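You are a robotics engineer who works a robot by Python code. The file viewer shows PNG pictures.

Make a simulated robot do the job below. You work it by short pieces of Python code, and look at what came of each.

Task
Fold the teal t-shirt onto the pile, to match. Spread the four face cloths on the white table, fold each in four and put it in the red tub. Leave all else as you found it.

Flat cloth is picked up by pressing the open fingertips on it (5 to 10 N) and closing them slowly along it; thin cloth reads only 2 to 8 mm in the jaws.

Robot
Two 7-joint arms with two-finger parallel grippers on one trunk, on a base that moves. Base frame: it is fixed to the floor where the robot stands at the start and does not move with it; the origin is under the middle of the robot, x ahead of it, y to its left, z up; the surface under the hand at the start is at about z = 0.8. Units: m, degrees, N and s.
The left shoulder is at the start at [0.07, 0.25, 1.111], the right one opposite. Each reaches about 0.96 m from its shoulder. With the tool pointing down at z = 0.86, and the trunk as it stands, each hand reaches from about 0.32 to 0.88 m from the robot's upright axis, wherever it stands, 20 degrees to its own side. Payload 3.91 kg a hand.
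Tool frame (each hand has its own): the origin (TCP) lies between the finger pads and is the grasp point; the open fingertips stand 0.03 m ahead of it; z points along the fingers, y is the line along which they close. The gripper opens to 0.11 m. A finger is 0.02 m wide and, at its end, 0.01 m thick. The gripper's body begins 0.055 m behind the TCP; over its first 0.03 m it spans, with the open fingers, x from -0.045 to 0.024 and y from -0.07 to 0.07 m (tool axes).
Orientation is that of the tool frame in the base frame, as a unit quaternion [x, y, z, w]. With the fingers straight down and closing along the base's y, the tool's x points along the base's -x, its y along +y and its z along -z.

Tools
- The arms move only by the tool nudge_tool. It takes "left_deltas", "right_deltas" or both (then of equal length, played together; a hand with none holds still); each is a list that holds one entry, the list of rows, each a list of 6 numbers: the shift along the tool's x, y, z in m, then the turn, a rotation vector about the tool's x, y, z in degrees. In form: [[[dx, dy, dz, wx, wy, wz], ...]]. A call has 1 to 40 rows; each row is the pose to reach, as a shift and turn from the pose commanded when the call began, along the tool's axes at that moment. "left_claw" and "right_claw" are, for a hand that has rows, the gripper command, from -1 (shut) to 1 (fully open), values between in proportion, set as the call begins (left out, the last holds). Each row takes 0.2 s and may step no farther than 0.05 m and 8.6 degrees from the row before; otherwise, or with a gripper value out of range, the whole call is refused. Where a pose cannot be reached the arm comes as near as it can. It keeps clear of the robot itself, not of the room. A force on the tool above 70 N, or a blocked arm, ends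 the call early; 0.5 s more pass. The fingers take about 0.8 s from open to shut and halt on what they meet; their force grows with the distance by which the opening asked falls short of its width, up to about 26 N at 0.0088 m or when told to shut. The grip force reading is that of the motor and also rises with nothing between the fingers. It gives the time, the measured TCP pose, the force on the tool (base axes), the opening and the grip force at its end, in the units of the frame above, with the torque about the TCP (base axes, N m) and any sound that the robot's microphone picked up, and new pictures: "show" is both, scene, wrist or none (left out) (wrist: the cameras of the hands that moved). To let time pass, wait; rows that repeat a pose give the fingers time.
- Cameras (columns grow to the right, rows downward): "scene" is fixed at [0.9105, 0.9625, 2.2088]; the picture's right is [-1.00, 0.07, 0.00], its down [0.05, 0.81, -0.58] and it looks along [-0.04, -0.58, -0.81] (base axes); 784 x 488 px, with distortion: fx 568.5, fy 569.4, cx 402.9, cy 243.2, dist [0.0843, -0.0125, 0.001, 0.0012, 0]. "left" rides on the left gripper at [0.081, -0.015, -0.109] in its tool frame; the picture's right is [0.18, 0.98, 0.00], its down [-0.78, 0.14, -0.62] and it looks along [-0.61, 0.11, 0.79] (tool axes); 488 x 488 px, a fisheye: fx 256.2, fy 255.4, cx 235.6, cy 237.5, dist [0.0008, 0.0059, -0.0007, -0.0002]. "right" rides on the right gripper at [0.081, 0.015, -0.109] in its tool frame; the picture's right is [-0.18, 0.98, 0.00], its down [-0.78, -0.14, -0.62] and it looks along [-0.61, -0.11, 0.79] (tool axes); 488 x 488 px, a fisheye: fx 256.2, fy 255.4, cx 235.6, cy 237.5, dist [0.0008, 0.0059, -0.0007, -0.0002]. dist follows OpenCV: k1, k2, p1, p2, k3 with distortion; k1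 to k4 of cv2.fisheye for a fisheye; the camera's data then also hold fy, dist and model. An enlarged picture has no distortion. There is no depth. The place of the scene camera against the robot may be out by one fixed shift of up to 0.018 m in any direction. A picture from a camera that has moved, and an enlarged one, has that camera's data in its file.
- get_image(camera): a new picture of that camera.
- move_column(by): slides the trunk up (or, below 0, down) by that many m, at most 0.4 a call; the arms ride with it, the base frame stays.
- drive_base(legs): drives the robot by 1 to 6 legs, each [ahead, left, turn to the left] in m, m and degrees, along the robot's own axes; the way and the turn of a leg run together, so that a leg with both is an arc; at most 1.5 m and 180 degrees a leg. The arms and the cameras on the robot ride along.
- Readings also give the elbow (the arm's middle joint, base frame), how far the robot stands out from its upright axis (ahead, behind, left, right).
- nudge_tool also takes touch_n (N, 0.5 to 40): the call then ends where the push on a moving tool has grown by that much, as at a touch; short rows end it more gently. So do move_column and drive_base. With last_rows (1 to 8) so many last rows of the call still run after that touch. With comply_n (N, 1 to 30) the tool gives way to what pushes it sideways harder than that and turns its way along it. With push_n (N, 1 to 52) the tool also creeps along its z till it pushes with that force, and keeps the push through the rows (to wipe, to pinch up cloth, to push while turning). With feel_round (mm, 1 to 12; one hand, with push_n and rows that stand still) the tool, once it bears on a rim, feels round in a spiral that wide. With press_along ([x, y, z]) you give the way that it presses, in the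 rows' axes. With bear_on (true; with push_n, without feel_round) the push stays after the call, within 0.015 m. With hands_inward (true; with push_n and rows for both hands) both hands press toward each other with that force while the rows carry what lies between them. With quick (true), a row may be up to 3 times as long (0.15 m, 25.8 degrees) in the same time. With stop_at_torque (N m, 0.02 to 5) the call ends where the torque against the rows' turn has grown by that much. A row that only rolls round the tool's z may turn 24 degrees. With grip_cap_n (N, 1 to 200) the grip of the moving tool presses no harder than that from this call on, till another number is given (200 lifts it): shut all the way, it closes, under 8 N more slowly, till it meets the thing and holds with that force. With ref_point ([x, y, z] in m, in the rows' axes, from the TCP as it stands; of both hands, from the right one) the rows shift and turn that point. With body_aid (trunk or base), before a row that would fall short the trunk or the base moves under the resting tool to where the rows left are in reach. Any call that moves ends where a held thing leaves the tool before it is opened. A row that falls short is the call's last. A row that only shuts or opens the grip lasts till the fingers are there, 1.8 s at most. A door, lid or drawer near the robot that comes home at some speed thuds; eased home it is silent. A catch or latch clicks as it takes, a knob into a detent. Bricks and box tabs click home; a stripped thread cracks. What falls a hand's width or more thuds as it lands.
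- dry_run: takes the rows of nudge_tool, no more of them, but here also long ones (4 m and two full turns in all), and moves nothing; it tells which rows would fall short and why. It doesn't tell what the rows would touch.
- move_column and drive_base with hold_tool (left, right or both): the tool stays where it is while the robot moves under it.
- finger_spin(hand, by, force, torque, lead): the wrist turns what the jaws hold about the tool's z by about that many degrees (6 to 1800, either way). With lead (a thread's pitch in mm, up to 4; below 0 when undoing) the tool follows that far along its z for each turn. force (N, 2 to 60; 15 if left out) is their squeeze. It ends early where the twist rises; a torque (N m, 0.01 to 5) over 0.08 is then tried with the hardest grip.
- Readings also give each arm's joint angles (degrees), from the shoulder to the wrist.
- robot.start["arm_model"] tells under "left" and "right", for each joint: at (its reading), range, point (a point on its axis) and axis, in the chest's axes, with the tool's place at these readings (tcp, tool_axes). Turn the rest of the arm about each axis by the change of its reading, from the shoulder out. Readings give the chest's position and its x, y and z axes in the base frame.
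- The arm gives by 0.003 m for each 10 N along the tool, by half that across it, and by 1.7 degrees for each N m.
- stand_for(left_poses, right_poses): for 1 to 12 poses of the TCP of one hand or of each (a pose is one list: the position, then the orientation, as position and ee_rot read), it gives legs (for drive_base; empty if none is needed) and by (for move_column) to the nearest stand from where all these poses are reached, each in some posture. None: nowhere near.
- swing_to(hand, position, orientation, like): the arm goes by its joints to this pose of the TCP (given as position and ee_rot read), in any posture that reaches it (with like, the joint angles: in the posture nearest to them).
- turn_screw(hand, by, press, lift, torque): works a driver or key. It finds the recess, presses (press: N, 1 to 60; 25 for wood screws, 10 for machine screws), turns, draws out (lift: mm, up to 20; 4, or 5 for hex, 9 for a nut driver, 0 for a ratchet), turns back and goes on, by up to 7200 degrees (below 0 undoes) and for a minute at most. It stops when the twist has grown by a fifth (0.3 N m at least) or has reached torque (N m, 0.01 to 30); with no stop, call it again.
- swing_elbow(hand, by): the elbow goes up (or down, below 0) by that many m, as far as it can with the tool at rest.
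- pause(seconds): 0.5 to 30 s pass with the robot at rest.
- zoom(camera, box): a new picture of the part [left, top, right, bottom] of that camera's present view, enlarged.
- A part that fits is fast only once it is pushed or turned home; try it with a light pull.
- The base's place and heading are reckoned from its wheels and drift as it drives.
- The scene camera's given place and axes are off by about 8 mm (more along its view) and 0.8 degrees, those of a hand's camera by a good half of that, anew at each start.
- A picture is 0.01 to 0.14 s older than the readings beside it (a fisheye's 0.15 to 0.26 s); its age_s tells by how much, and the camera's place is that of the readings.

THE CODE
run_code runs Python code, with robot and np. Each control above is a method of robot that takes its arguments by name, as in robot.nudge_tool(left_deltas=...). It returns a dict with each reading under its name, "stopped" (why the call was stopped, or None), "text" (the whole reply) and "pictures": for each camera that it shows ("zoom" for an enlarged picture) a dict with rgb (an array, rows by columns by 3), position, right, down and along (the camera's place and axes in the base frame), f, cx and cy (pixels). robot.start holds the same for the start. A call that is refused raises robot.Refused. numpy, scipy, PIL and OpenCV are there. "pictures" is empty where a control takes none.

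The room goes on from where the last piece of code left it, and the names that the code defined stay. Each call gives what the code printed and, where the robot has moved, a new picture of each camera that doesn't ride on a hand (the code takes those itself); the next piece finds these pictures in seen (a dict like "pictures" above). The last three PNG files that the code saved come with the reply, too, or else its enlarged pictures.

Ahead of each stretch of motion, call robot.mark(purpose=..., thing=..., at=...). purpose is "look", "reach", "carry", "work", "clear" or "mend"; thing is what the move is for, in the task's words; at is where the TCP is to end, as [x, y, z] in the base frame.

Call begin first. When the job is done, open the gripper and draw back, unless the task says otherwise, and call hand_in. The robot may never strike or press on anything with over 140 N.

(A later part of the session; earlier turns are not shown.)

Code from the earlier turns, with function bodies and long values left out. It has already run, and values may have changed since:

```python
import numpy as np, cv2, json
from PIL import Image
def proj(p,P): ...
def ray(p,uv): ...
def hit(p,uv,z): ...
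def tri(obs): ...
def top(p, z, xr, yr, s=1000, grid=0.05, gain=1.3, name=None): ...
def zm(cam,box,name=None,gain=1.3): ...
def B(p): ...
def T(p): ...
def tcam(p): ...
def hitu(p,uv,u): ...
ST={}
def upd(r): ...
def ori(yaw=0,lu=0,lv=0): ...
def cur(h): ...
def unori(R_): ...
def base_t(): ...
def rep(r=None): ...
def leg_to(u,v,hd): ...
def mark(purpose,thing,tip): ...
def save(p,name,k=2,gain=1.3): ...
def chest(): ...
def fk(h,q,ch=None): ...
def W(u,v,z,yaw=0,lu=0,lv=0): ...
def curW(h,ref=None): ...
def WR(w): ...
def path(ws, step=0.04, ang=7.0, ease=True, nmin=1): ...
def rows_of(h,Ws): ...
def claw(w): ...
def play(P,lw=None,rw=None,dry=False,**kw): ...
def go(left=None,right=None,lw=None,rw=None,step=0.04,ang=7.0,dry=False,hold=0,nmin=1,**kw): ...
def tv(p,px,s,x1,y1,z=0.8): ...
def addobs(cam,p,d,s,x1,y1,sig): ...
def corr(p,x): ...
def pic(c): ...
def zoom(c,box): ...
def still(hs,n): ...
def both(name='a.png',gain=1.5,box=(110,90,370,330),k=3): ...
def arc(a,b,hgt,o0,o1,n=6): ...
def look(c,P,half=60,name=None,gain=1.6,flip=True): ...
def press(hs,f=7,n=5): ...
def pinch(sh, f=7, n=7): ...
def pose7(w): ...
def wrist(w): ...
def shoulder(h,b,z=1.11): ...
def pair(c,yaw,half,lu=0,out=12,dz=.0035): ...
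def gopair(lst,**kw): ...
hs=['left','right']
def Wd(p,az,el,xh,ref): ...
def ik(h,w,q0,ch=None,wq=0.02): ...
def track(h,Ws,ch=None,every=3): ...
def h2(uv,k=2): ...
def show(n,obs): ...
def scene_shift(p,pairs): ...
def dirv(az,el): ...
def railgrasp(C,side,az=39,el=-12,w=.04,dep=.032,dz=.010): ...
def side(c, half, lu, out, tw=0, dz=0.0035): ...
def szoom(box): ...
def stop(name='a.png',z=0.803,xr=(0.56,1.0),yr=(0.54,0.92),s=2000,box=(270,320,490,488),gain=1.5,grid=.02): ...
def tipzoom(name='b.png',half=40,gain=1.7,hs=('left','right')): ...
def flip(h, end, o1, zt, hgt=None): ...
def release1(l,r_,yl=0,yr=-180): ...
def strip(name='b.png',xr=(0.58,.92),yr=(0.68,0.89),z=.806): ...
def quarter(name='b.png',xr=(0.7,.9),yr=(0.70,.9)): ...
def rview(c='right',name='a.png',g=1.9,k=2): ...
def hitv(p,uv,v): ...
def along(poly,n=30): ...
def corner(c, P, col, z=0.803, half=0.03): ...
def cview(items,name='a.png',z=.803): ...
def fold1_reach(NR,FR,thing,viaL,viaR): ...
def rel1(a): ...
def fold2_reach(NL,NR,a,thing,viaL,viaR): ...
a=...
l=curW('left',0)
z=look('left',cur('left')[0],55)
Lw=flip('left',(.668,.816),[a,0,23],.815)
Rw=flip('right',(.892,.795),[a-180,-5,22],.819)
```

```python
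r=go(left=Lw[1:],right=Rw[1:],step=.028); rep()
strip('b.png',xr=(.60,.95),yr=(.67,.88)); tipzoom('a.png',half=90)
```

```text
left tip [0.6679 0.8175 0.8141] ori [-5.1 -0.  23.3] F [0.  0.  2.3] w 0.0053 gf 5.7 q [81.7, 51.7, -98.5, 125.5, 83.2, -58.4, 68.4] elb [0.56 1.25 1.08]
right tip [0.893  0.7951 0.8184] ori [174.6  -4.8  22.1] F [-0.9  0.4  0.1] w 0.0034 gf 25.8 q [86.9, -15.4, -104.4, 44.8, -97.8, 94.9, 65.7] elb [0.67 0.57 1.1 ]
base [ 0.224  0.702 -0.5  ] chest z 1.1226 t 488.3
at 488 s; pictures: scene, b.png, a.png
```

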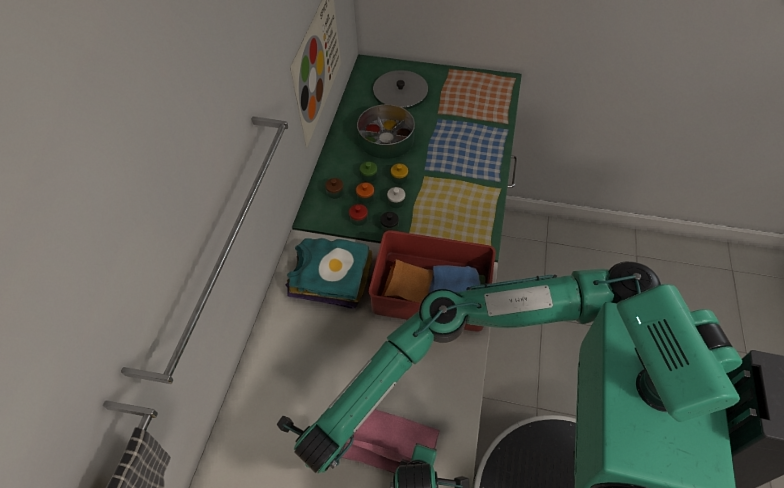

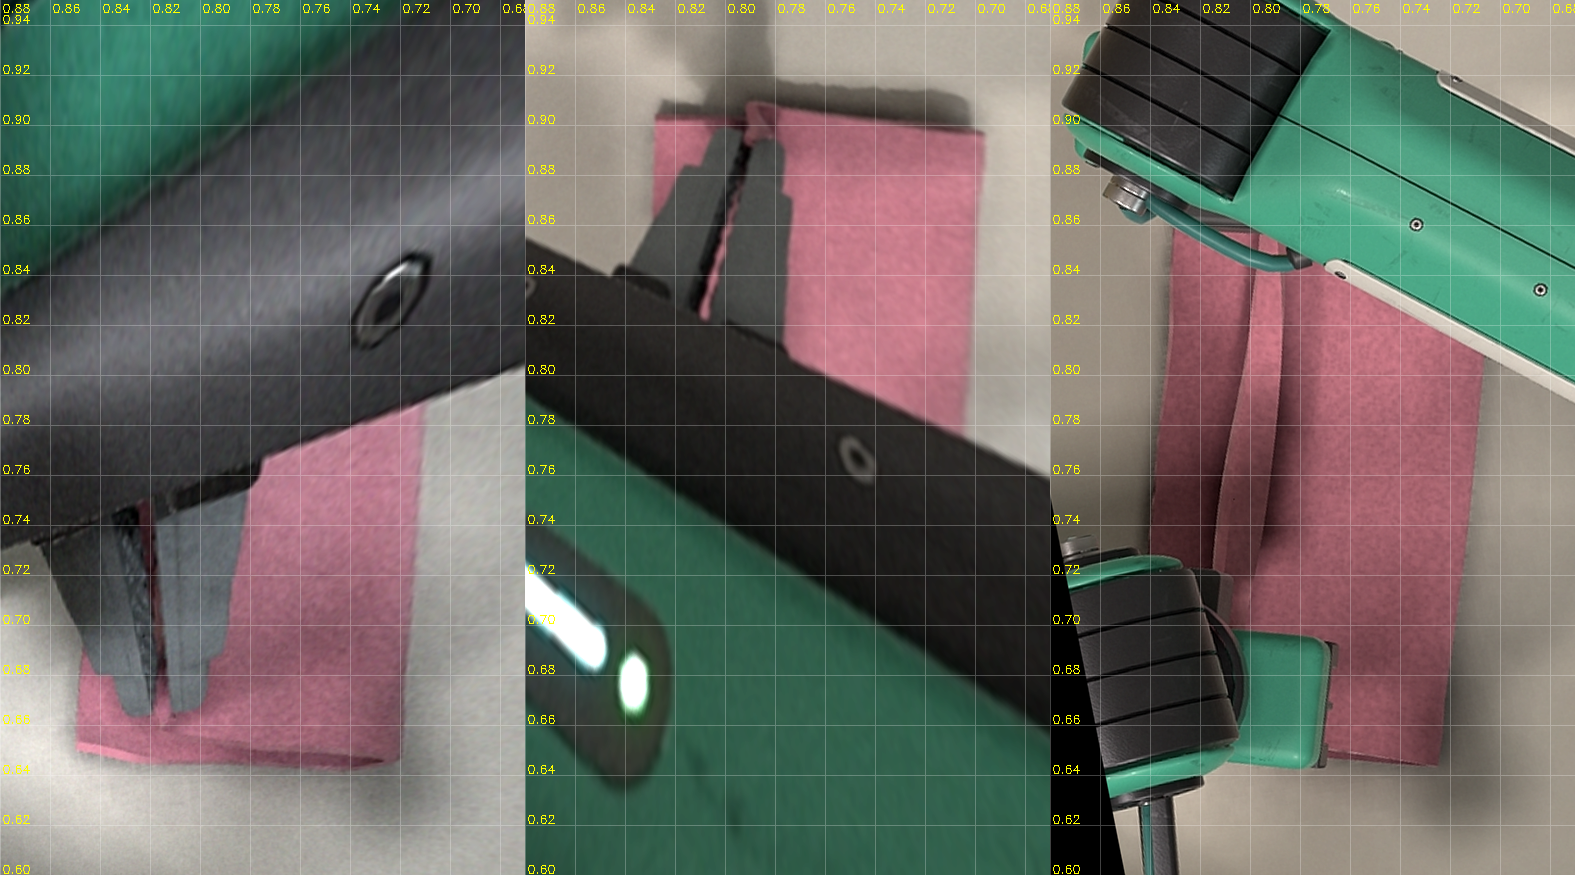

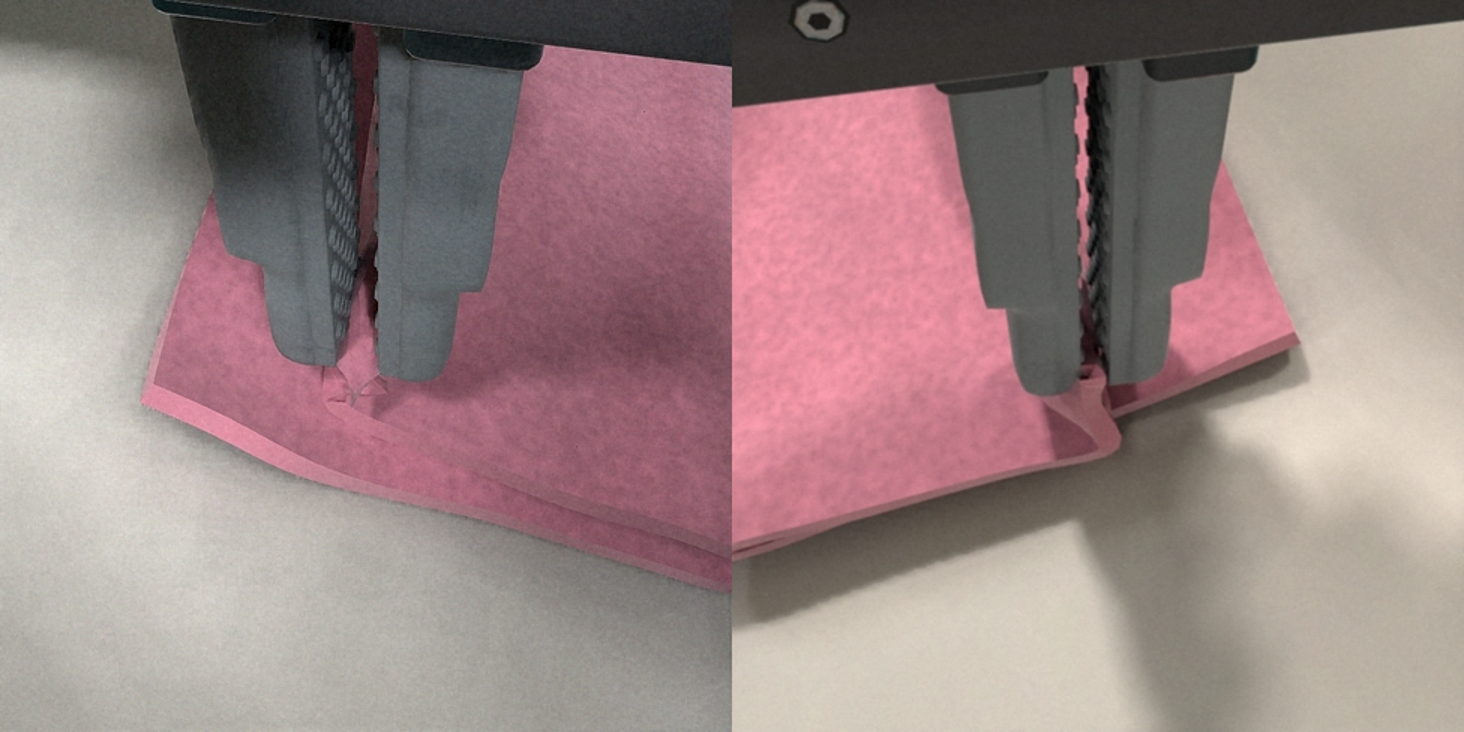

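```python
mark('clear','pink face cloth',[.665,.84,.878])
r=rel1(a); rep()
strip('b.png',xr=(.60,.95),yr=(.67,.88)); both('a.png',box=(0,0,488,488),k=1.6)
```

```text
left tip [0.6638 0.8438 0.8793] ori [-37.2  -0.   17.4] F [-0.   0.1  0.1] w 0.0241 gf 0.1 q [90.0, 53.7, -95.7, 128.6, 90.7, -68.7, 37.4] elb [0.55 1.26 1.12]
right tip [0.8526 0.7854 0.8893] ori [-157.7   -2.5   -2.2] F [-0.6 -0.1 -0.4] w 0.0244 gf 0.0 q [90.2, 4.5, -92.2, 74.2, -91.1, 85.0, 47.0] elb [0.69 0.44 1.12]
base [ 0.224  0.702 -0.5  ] chest z 1.1233 t 491.9
at 492 s; pictures: scene, b.png, a.png
```

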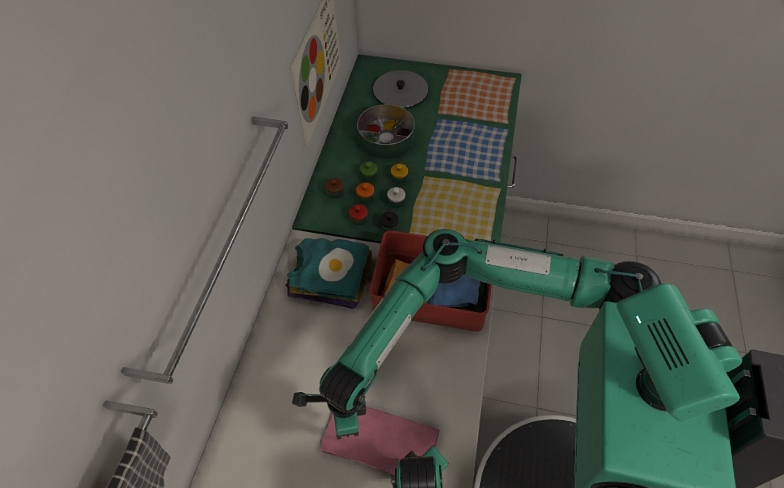

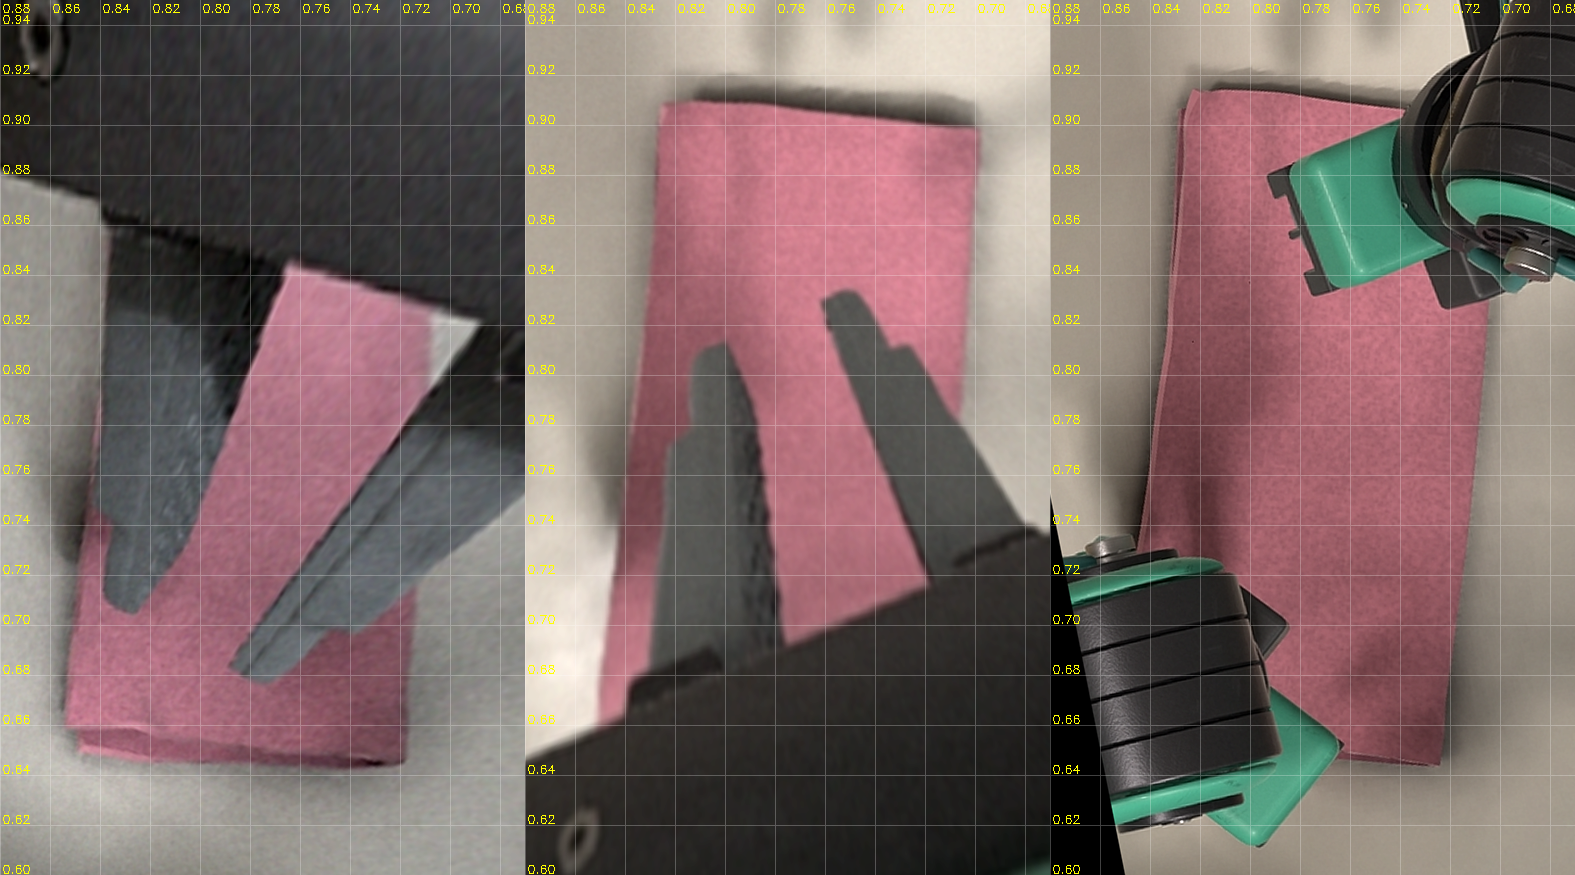

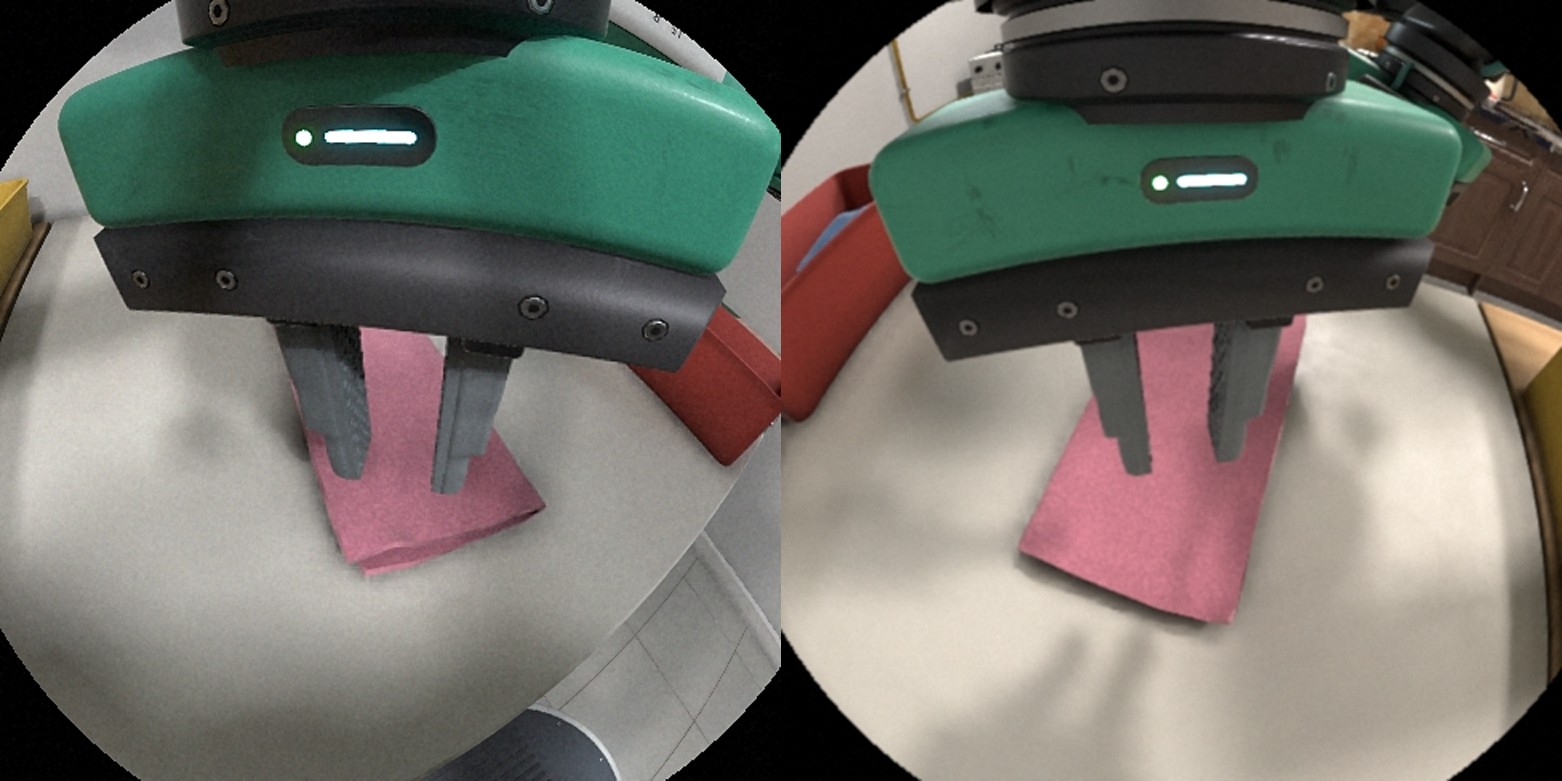

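```python
a=-4.7
res=fold2_reach((.657,.848),(.645,.719),a,'pink face cloth',[W(.68,.843,.877,-75,0,20)],[W(.73,.72,.887,-110,-2,-18)])
if res:
    t,n=res
    tipzoom('a.png',half=55)
    r=press(hs,f=7,n=4); rep()
    r=pinch({h:.012*t for h in hs},f=7,n=7); rep()
    tipzoom('b.png',half=55)
```

```text
12 rows: every row is in reach
left tip [0.6841 0.8264 0.8063] ori [-94.8   1.7  20. ] F [0.  1.5 6.8] w 0.042 gf 0.0 q [81.9, 50.0, -98.6, 121.3, 85.7, -61.7, -24.2] elb [0.56 1.24 1.08]
right tip [0.6761 0.7352 0.8068] ori [-94.7  -2.2 -19.7] F [-0.3 -1.3  5.3] w 0.0423 gf 0.1 q [78.0, 26.0, -94.4, 115.8, -106.6, 66.4, 5.5] elb [0.65 0.29 1.04]
base [ 0.224  0.702 -0.5  ] chest z 1.1231 t 496.6
left tip [0.6958 0.8245 0.8065] ori [-95.1   1.3  20.1] F [-0.5 -0.4  7. ] w 0.0095 gf 24.9 q [81.8, 49.3, -98.1, 119.5, 86.4, -61.8, -25.7] elb [0.57 1.24 1.08]
right tip [0.6886 0.7358 0.8068] ori [-94.5  -1.7 -19.9] F [-0.3 -0.9  5.8] w 0.0084 gf 18.9 q [78.0, 25.9, -93.9, 113.6, -104.9, 66.1, 2.8] elb [0.65 0.29 1.04]
base [ 0.224  0.702 -0.5  ] chest z 1.1229 t 499.7
at 500 s; pictures: scene, a.png, b.png
```

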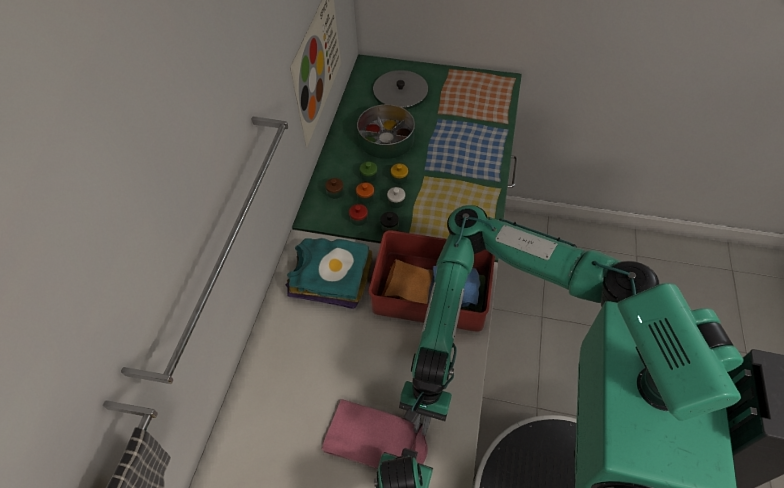

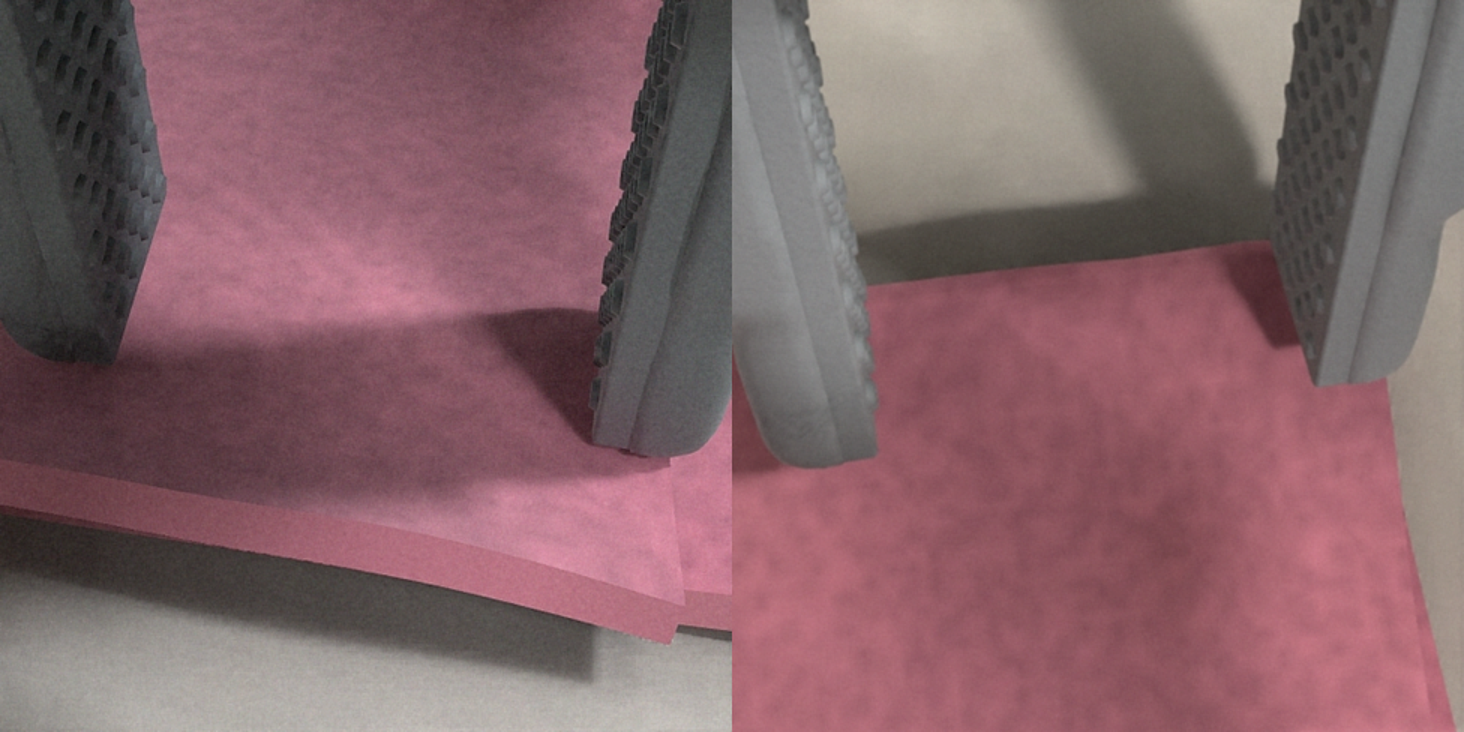

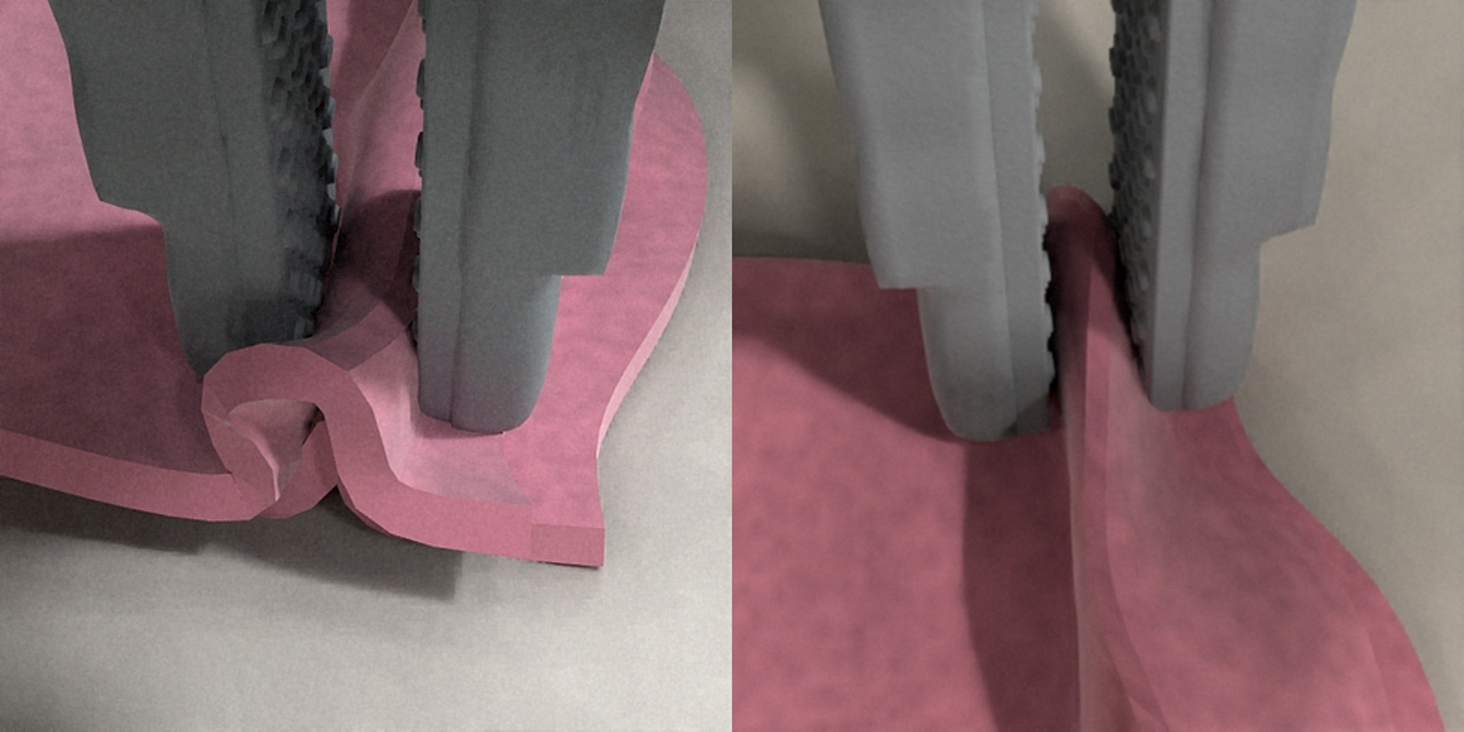

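```python
Lw=flip('left',(.846,.812),[a-90,24,18],.823); Rw=flip('right',(.838,.7235),[a-90,22,-20],.826)
r=go(left=Lw,right=Rw,dry=True)
if 'short' not in r['text']:
    mark('work','pink face cloth',[.846,.812,.823]); r=go(left=Lw,right=Rw,step=.025); rep()
    tipzoom('b.png',half=100)
```

```text
7 rows: every row is in reach
left tip [0.8465 0.8131 0.82  ] ori [-94.2  24.2  18.3] F [ 1.  -1.4  2. ] w 0.009 gf 24.2 q [82.0, 27.8, -93.2, 70.5, 115.3, -86.8, -53.7] elb [0.65 1.12 1.07]
right tip [0.8374 0.7225 0.8243] ori [-94.8  21.8 -20.3] F [-0.1  0.9  1.6] w 0.0076 gf 17.8 q [77.5, 14.4, -84.8, 67.2, -72.2, 85.0, -35.3] elb [0.67 0.37 1.04]
base [ 0.224  0.702 -0.5  ] chest z 1.1233 t 502.4
at 502 s; pictures: scene, b.png
```

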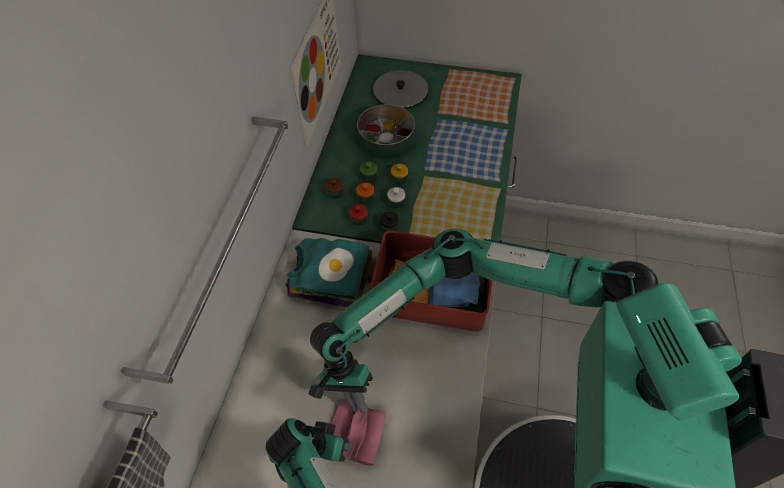

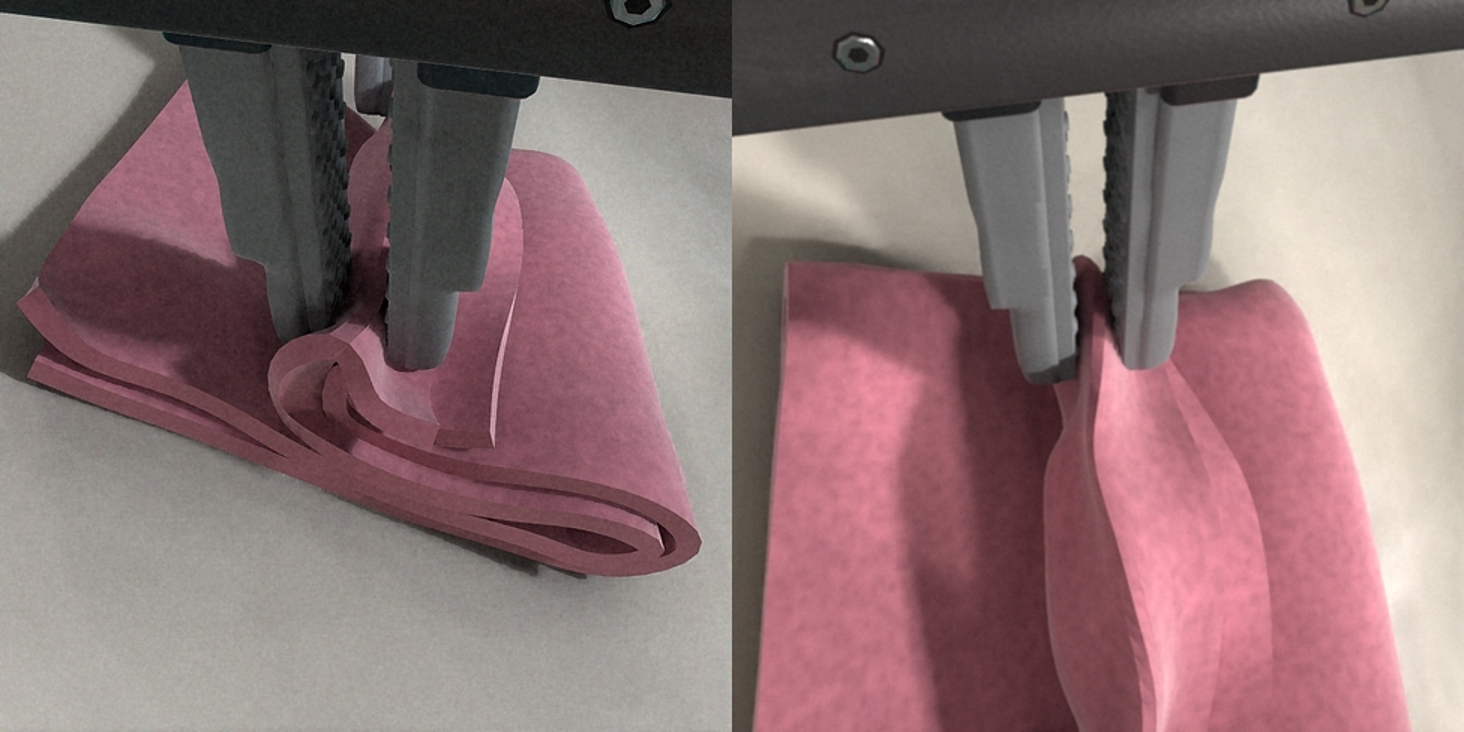

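```python
mark('clear','pink face cloth',[.897,.818,.85])
l=curW('left',-94); r_=curW('right',-94)
r=go(left=[l+[.008,0,.004,0,-3,0]],right=[r_+[.008,0,.004,0,-3,0]],lw=.034,rw=.034,nmin=3)
r=go(left=[l+[.028,-.001,.012,0,-8,0],l+[.05,.005,.03,0,-14,0]],right=[r_+[.028,-.002,.012,0,-8,0],r_+[.05,-.006,.03,0,-14,0]],step=.014); rep()
tipzoom('b.png',half=110)
b=top(pic('right'),0.812,(.74,.94),(.67,.87),s=3500,gain=1.6,grid=.02); c=top(szoom((305,385,405,480)),0.812,(.74,.94),(.67,.87),s=3500,gain=1.6,grid=.02)
Image.fromarray(np.hstack([b,c])).save('a.png')
```

```text
left tip [0.8966 0.8179 0.8501] ori [-94.2  10.3  18.6] F [ 0.1 -0.3 -0.5] w 0.0339 gf 0.0 q [85.7, 29.5, -92.6, 72.8, 108.4, -79.1, -53.2] elb [0.65 1.13 1.1 ]
right tip [0.8876 0.7164 0.8548] ori [-95.    8.  -20.6] F [-0.4 -0.6 -0.9] w 0.0336 gf 0.0 q [81.4, 16.3, -84.9, 69.9, -79.8, 78.1, -34.2] elb [0.67 0.36 1.07]
base [ 0.224  0.702 -0.5  ] chest z 1.1235 t 505.7
at 506 s; pictures: scene, b.png, a.png
```

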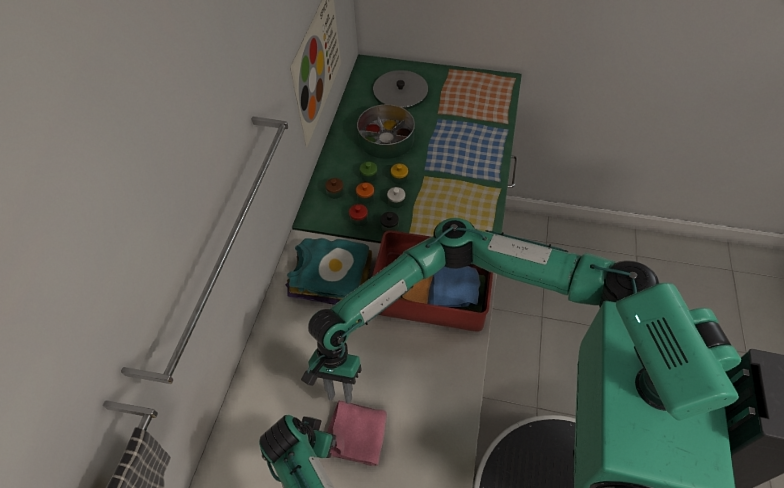

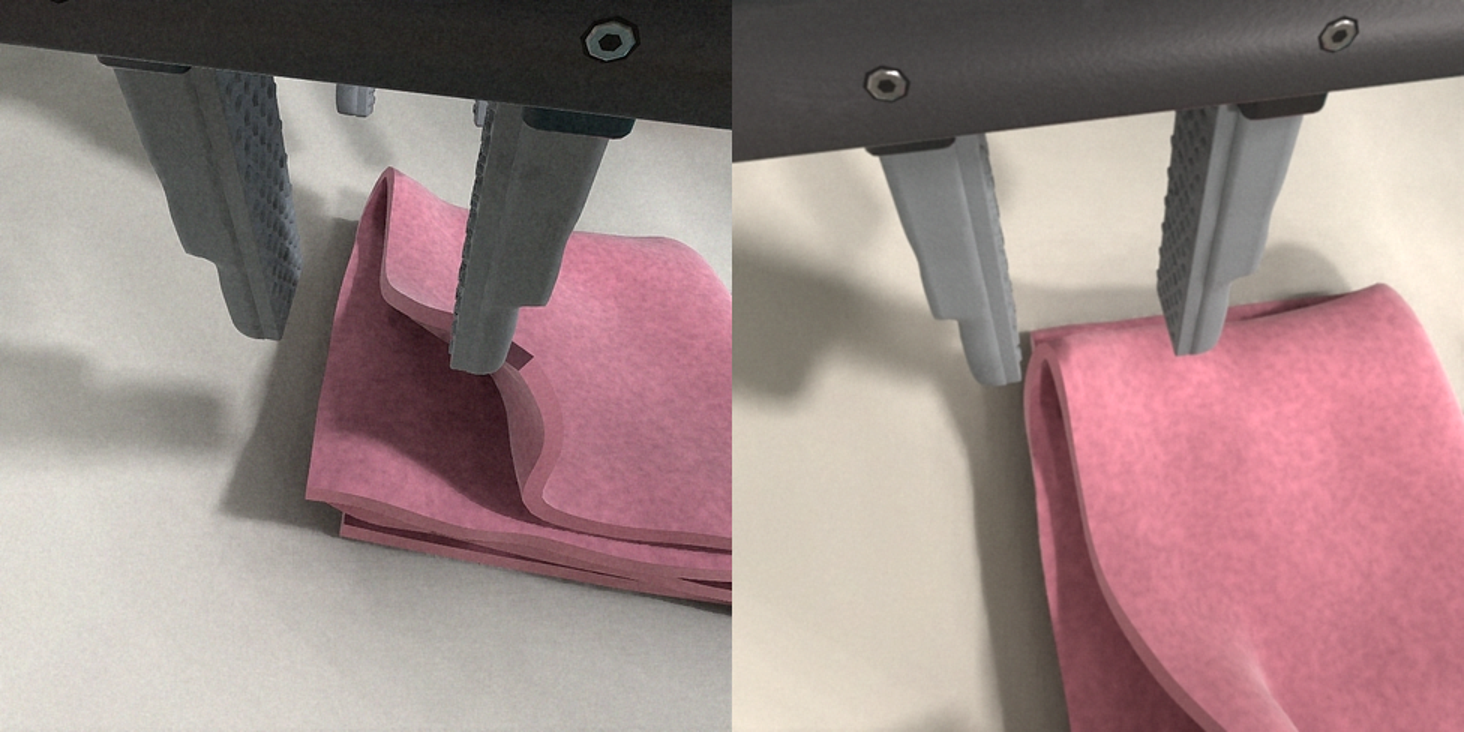

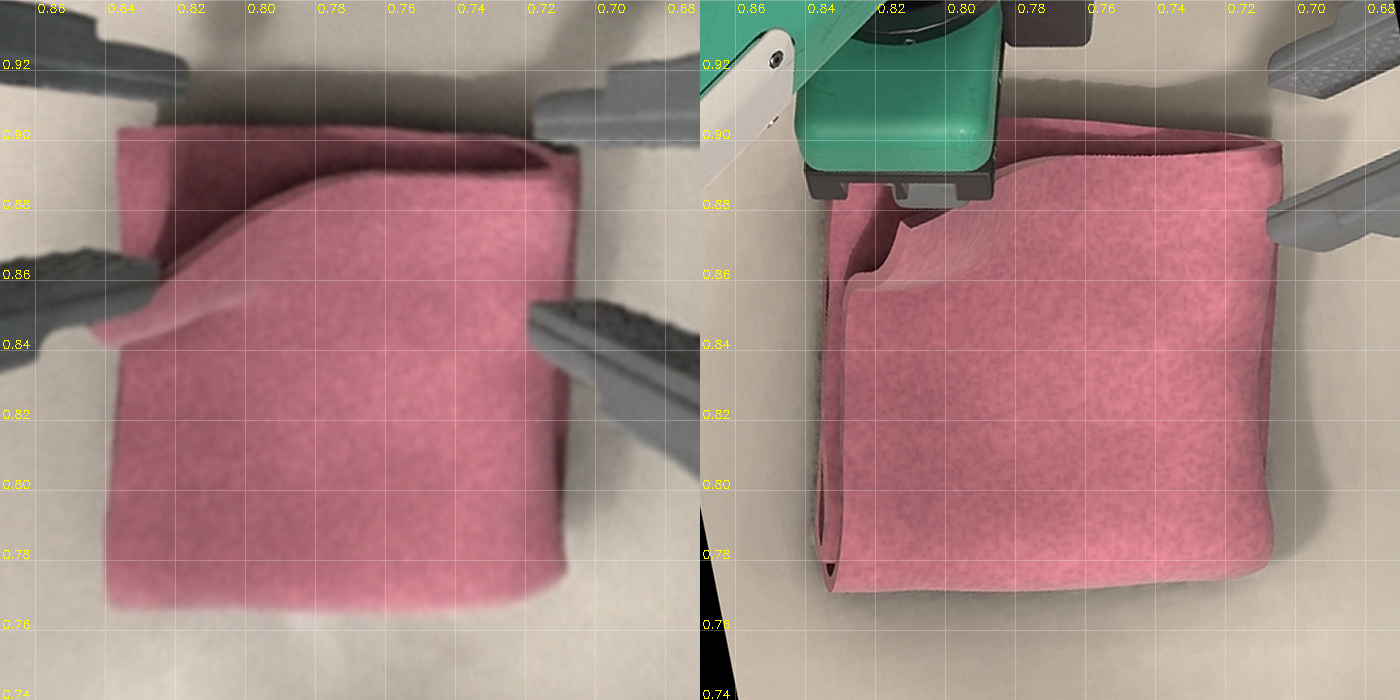

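```python
mark('clear','pink face cloth',[.925,.83,.87])
l=curW('left',-94)
Lw=[l+[.03,.012,.016,0,-4,0],W(.90,.89,.93,-75,0,16),W(.76,.97,1.0,-45,0,8)]
Rw=[W(.878,.718,.868,-86,7,-17),W(.81,.755,.875,-30,8,-6),W(.781,.7735,.835,0,10,0)]
r=go(left=Lw,right=Rw,dry=True)
if 'short' not in r['text']:
    mark('reach','pink face cloth',[.781,.7735,.818]); r=go(left=Lw,right=Rw,lw=.08,rw=.044,ang=8); rep()
    top(pic('right'),.815,(.72,.88),(.68,.87),s=4000,grid=.02,gain=1.7,name='a.png')
    rview('left','b.png',1.5)
    p=szoom((305,385,405,480)); save(p,'c.png',1.5,1.7)
```

```text
16 rows: every row is in reach
left tip [0.7592 0.9694 1.0002] ori [-45.1  -0.1   8. ] F [0.1 0.1 0.1] w 0.0795 gf 0.1 q [106.2, 58.1, -95.3, 110.2, 105.5, -88.6, 7.7] elb [0.52 1.28 1.19]
right tip [0.7806 0.7743 0.8338] ori [-0.2  9.7  0.2] F [-0.8 -0.3 -0.5] w 0.0437 gf 0.0 q [83.9, 6.0, -92.0, 79.1, -86.5, 89.2, -107.3] elb [0.68 0.43 1.08]
base [ 0.224  0.702 -0.5  ] chest z 1.1226 t 509.4
at 509 s; pictures: scene, a.png, b.png, c.png
```

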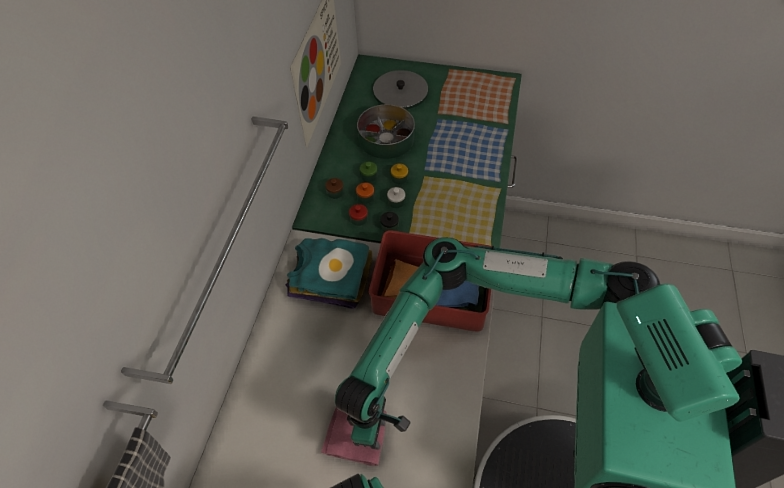

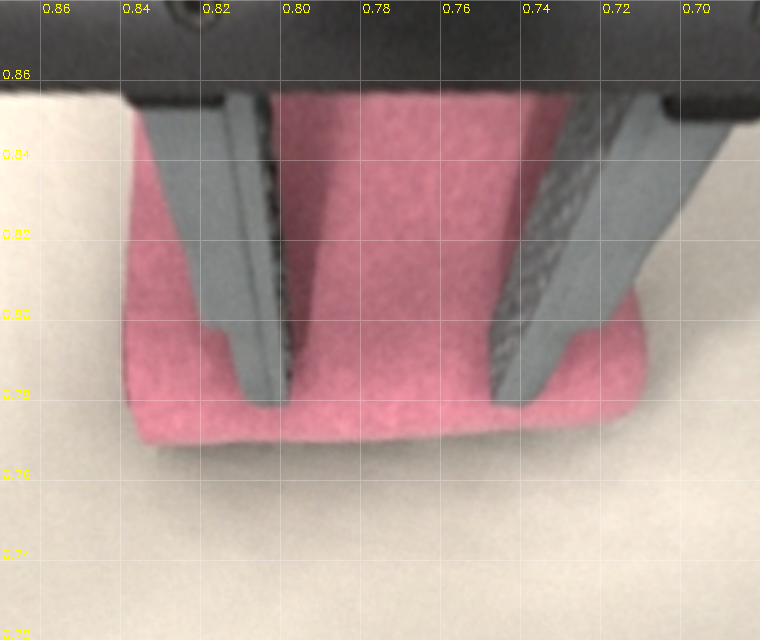

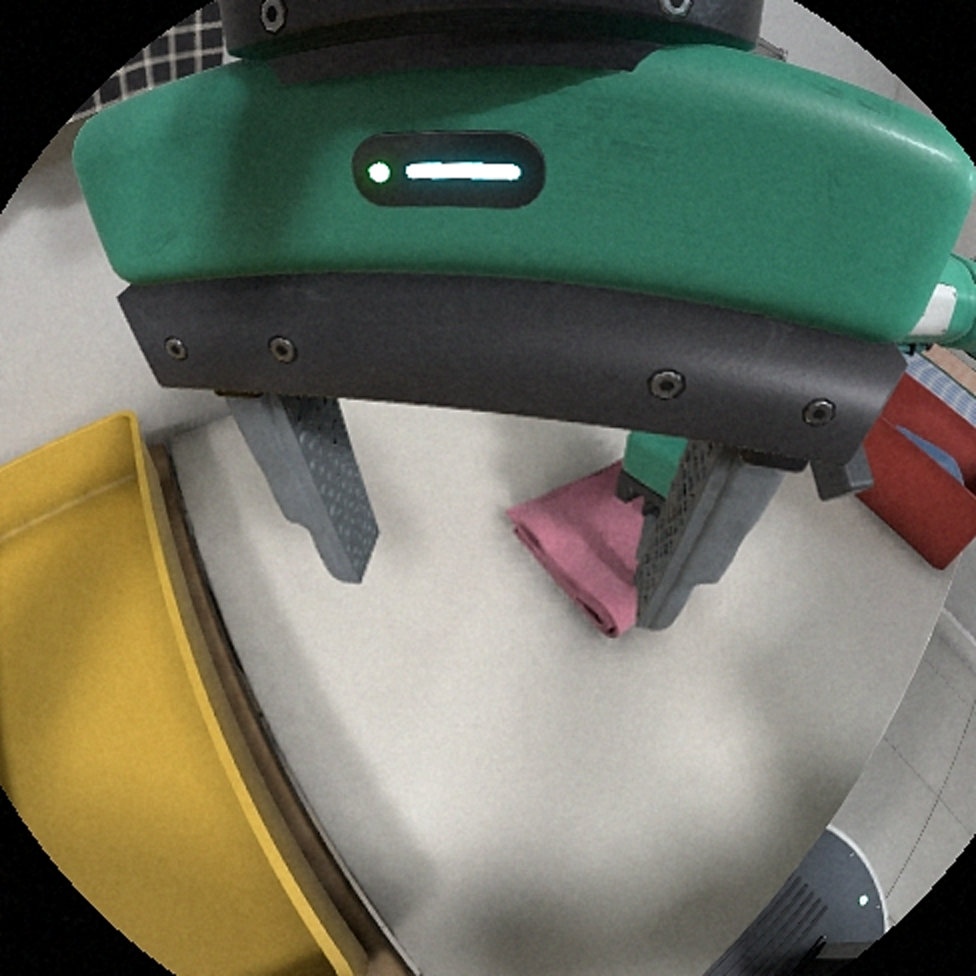

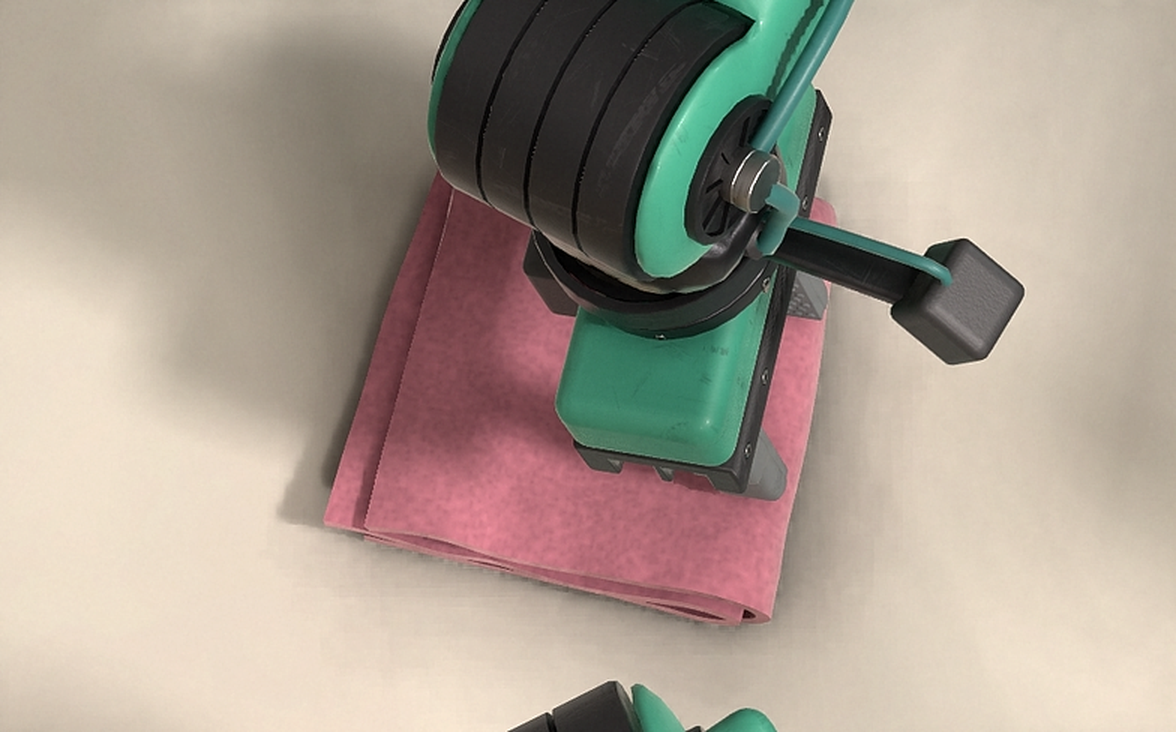

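```python
Rw=[W(.79,.772,.86,0,10),W(.795,.75,.96,-12,8),W(.77,.62,1.045,-75,2),W(.71,.45,1.06,-150,-2),W(.683,.35,1.035,-180,-3),W(.683,.343,.985,-180,-3)]
Rd=[W(.715,.343,.952,-180,-3),W(.77,.343,.922,-180,-4)]
r=go(right=Rw+Rd+[W(.851,.343,.841,-180,-9)],dry=True)
if 'short' not in r['text']:
    r=go(right=[W(.786,.7735,.820,0,10)],step=.012)
    r=press(['right'],f=6,n=4)
    r=pinch({'right':[0,0]},f=7,n=7); rep()
    rview(name='b.png',g=1.6)
    if ST['right_grip_width']>.006:
        mark('carry','pink face cloth',[.851,.343,.841])
        r=go(right=Rw,step=.035,ang=8); rep()
        p=szoom([390,235,500,335]); save(p,'a.png',2,1.8)
        rview(name='c.png',g=1.6)
```

```text
36 rows: every row is in reach
left tip [0.7583 0.969  1.    ] ori [-45.2  -0.1   8. ] F [0.  0.2 0. ] w 0.0795 gf 0.0 q [106.1, 58.0, -95.3, 110.2, 105.5, -88.5, 7.7] elb [0.52 1.28 1.19]
right tip [0.7852 0.7733 0.8146] ori [ 0.3  9.8 -0.1] F [-1.7 -0.7  7.3] w 0.0112 gf 25.9 q [82.3, 5.8, -92.7, 77.4, -87.4, 87.9, -109.4] elb [0.68 0.43 1.07]
base [ 0.224  0.702 -0.5  ] chest z 1.1228 t 516.1
left tip [0.7588 0.9677 1.0002] ori [-45.2   0.1   8. ] F [-0.3  0.1  0. ] w 0.0795 gf 0.0 q [106.0, 58.0, -95.3, 110.0, 105.4, -88.5, 7.6] elb [0.52 1.28 1.19]
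right tip [0.6814 0.3439 0.9826] ori [179.8  -2.5   0. ] F [-0.7 -0.3 -0.4] w 0.0076 gf 18.3 q [106.7, 72.8, -95.3, 123.1, -82.2, 94.4, 50.1] elb [0.42 0.07 1.16]
base [ 0.224  0.702 -0.5  ] chest z 1.123 t 522.7
at 523 s; pictures: scene, b.png, a.png, c.png
```

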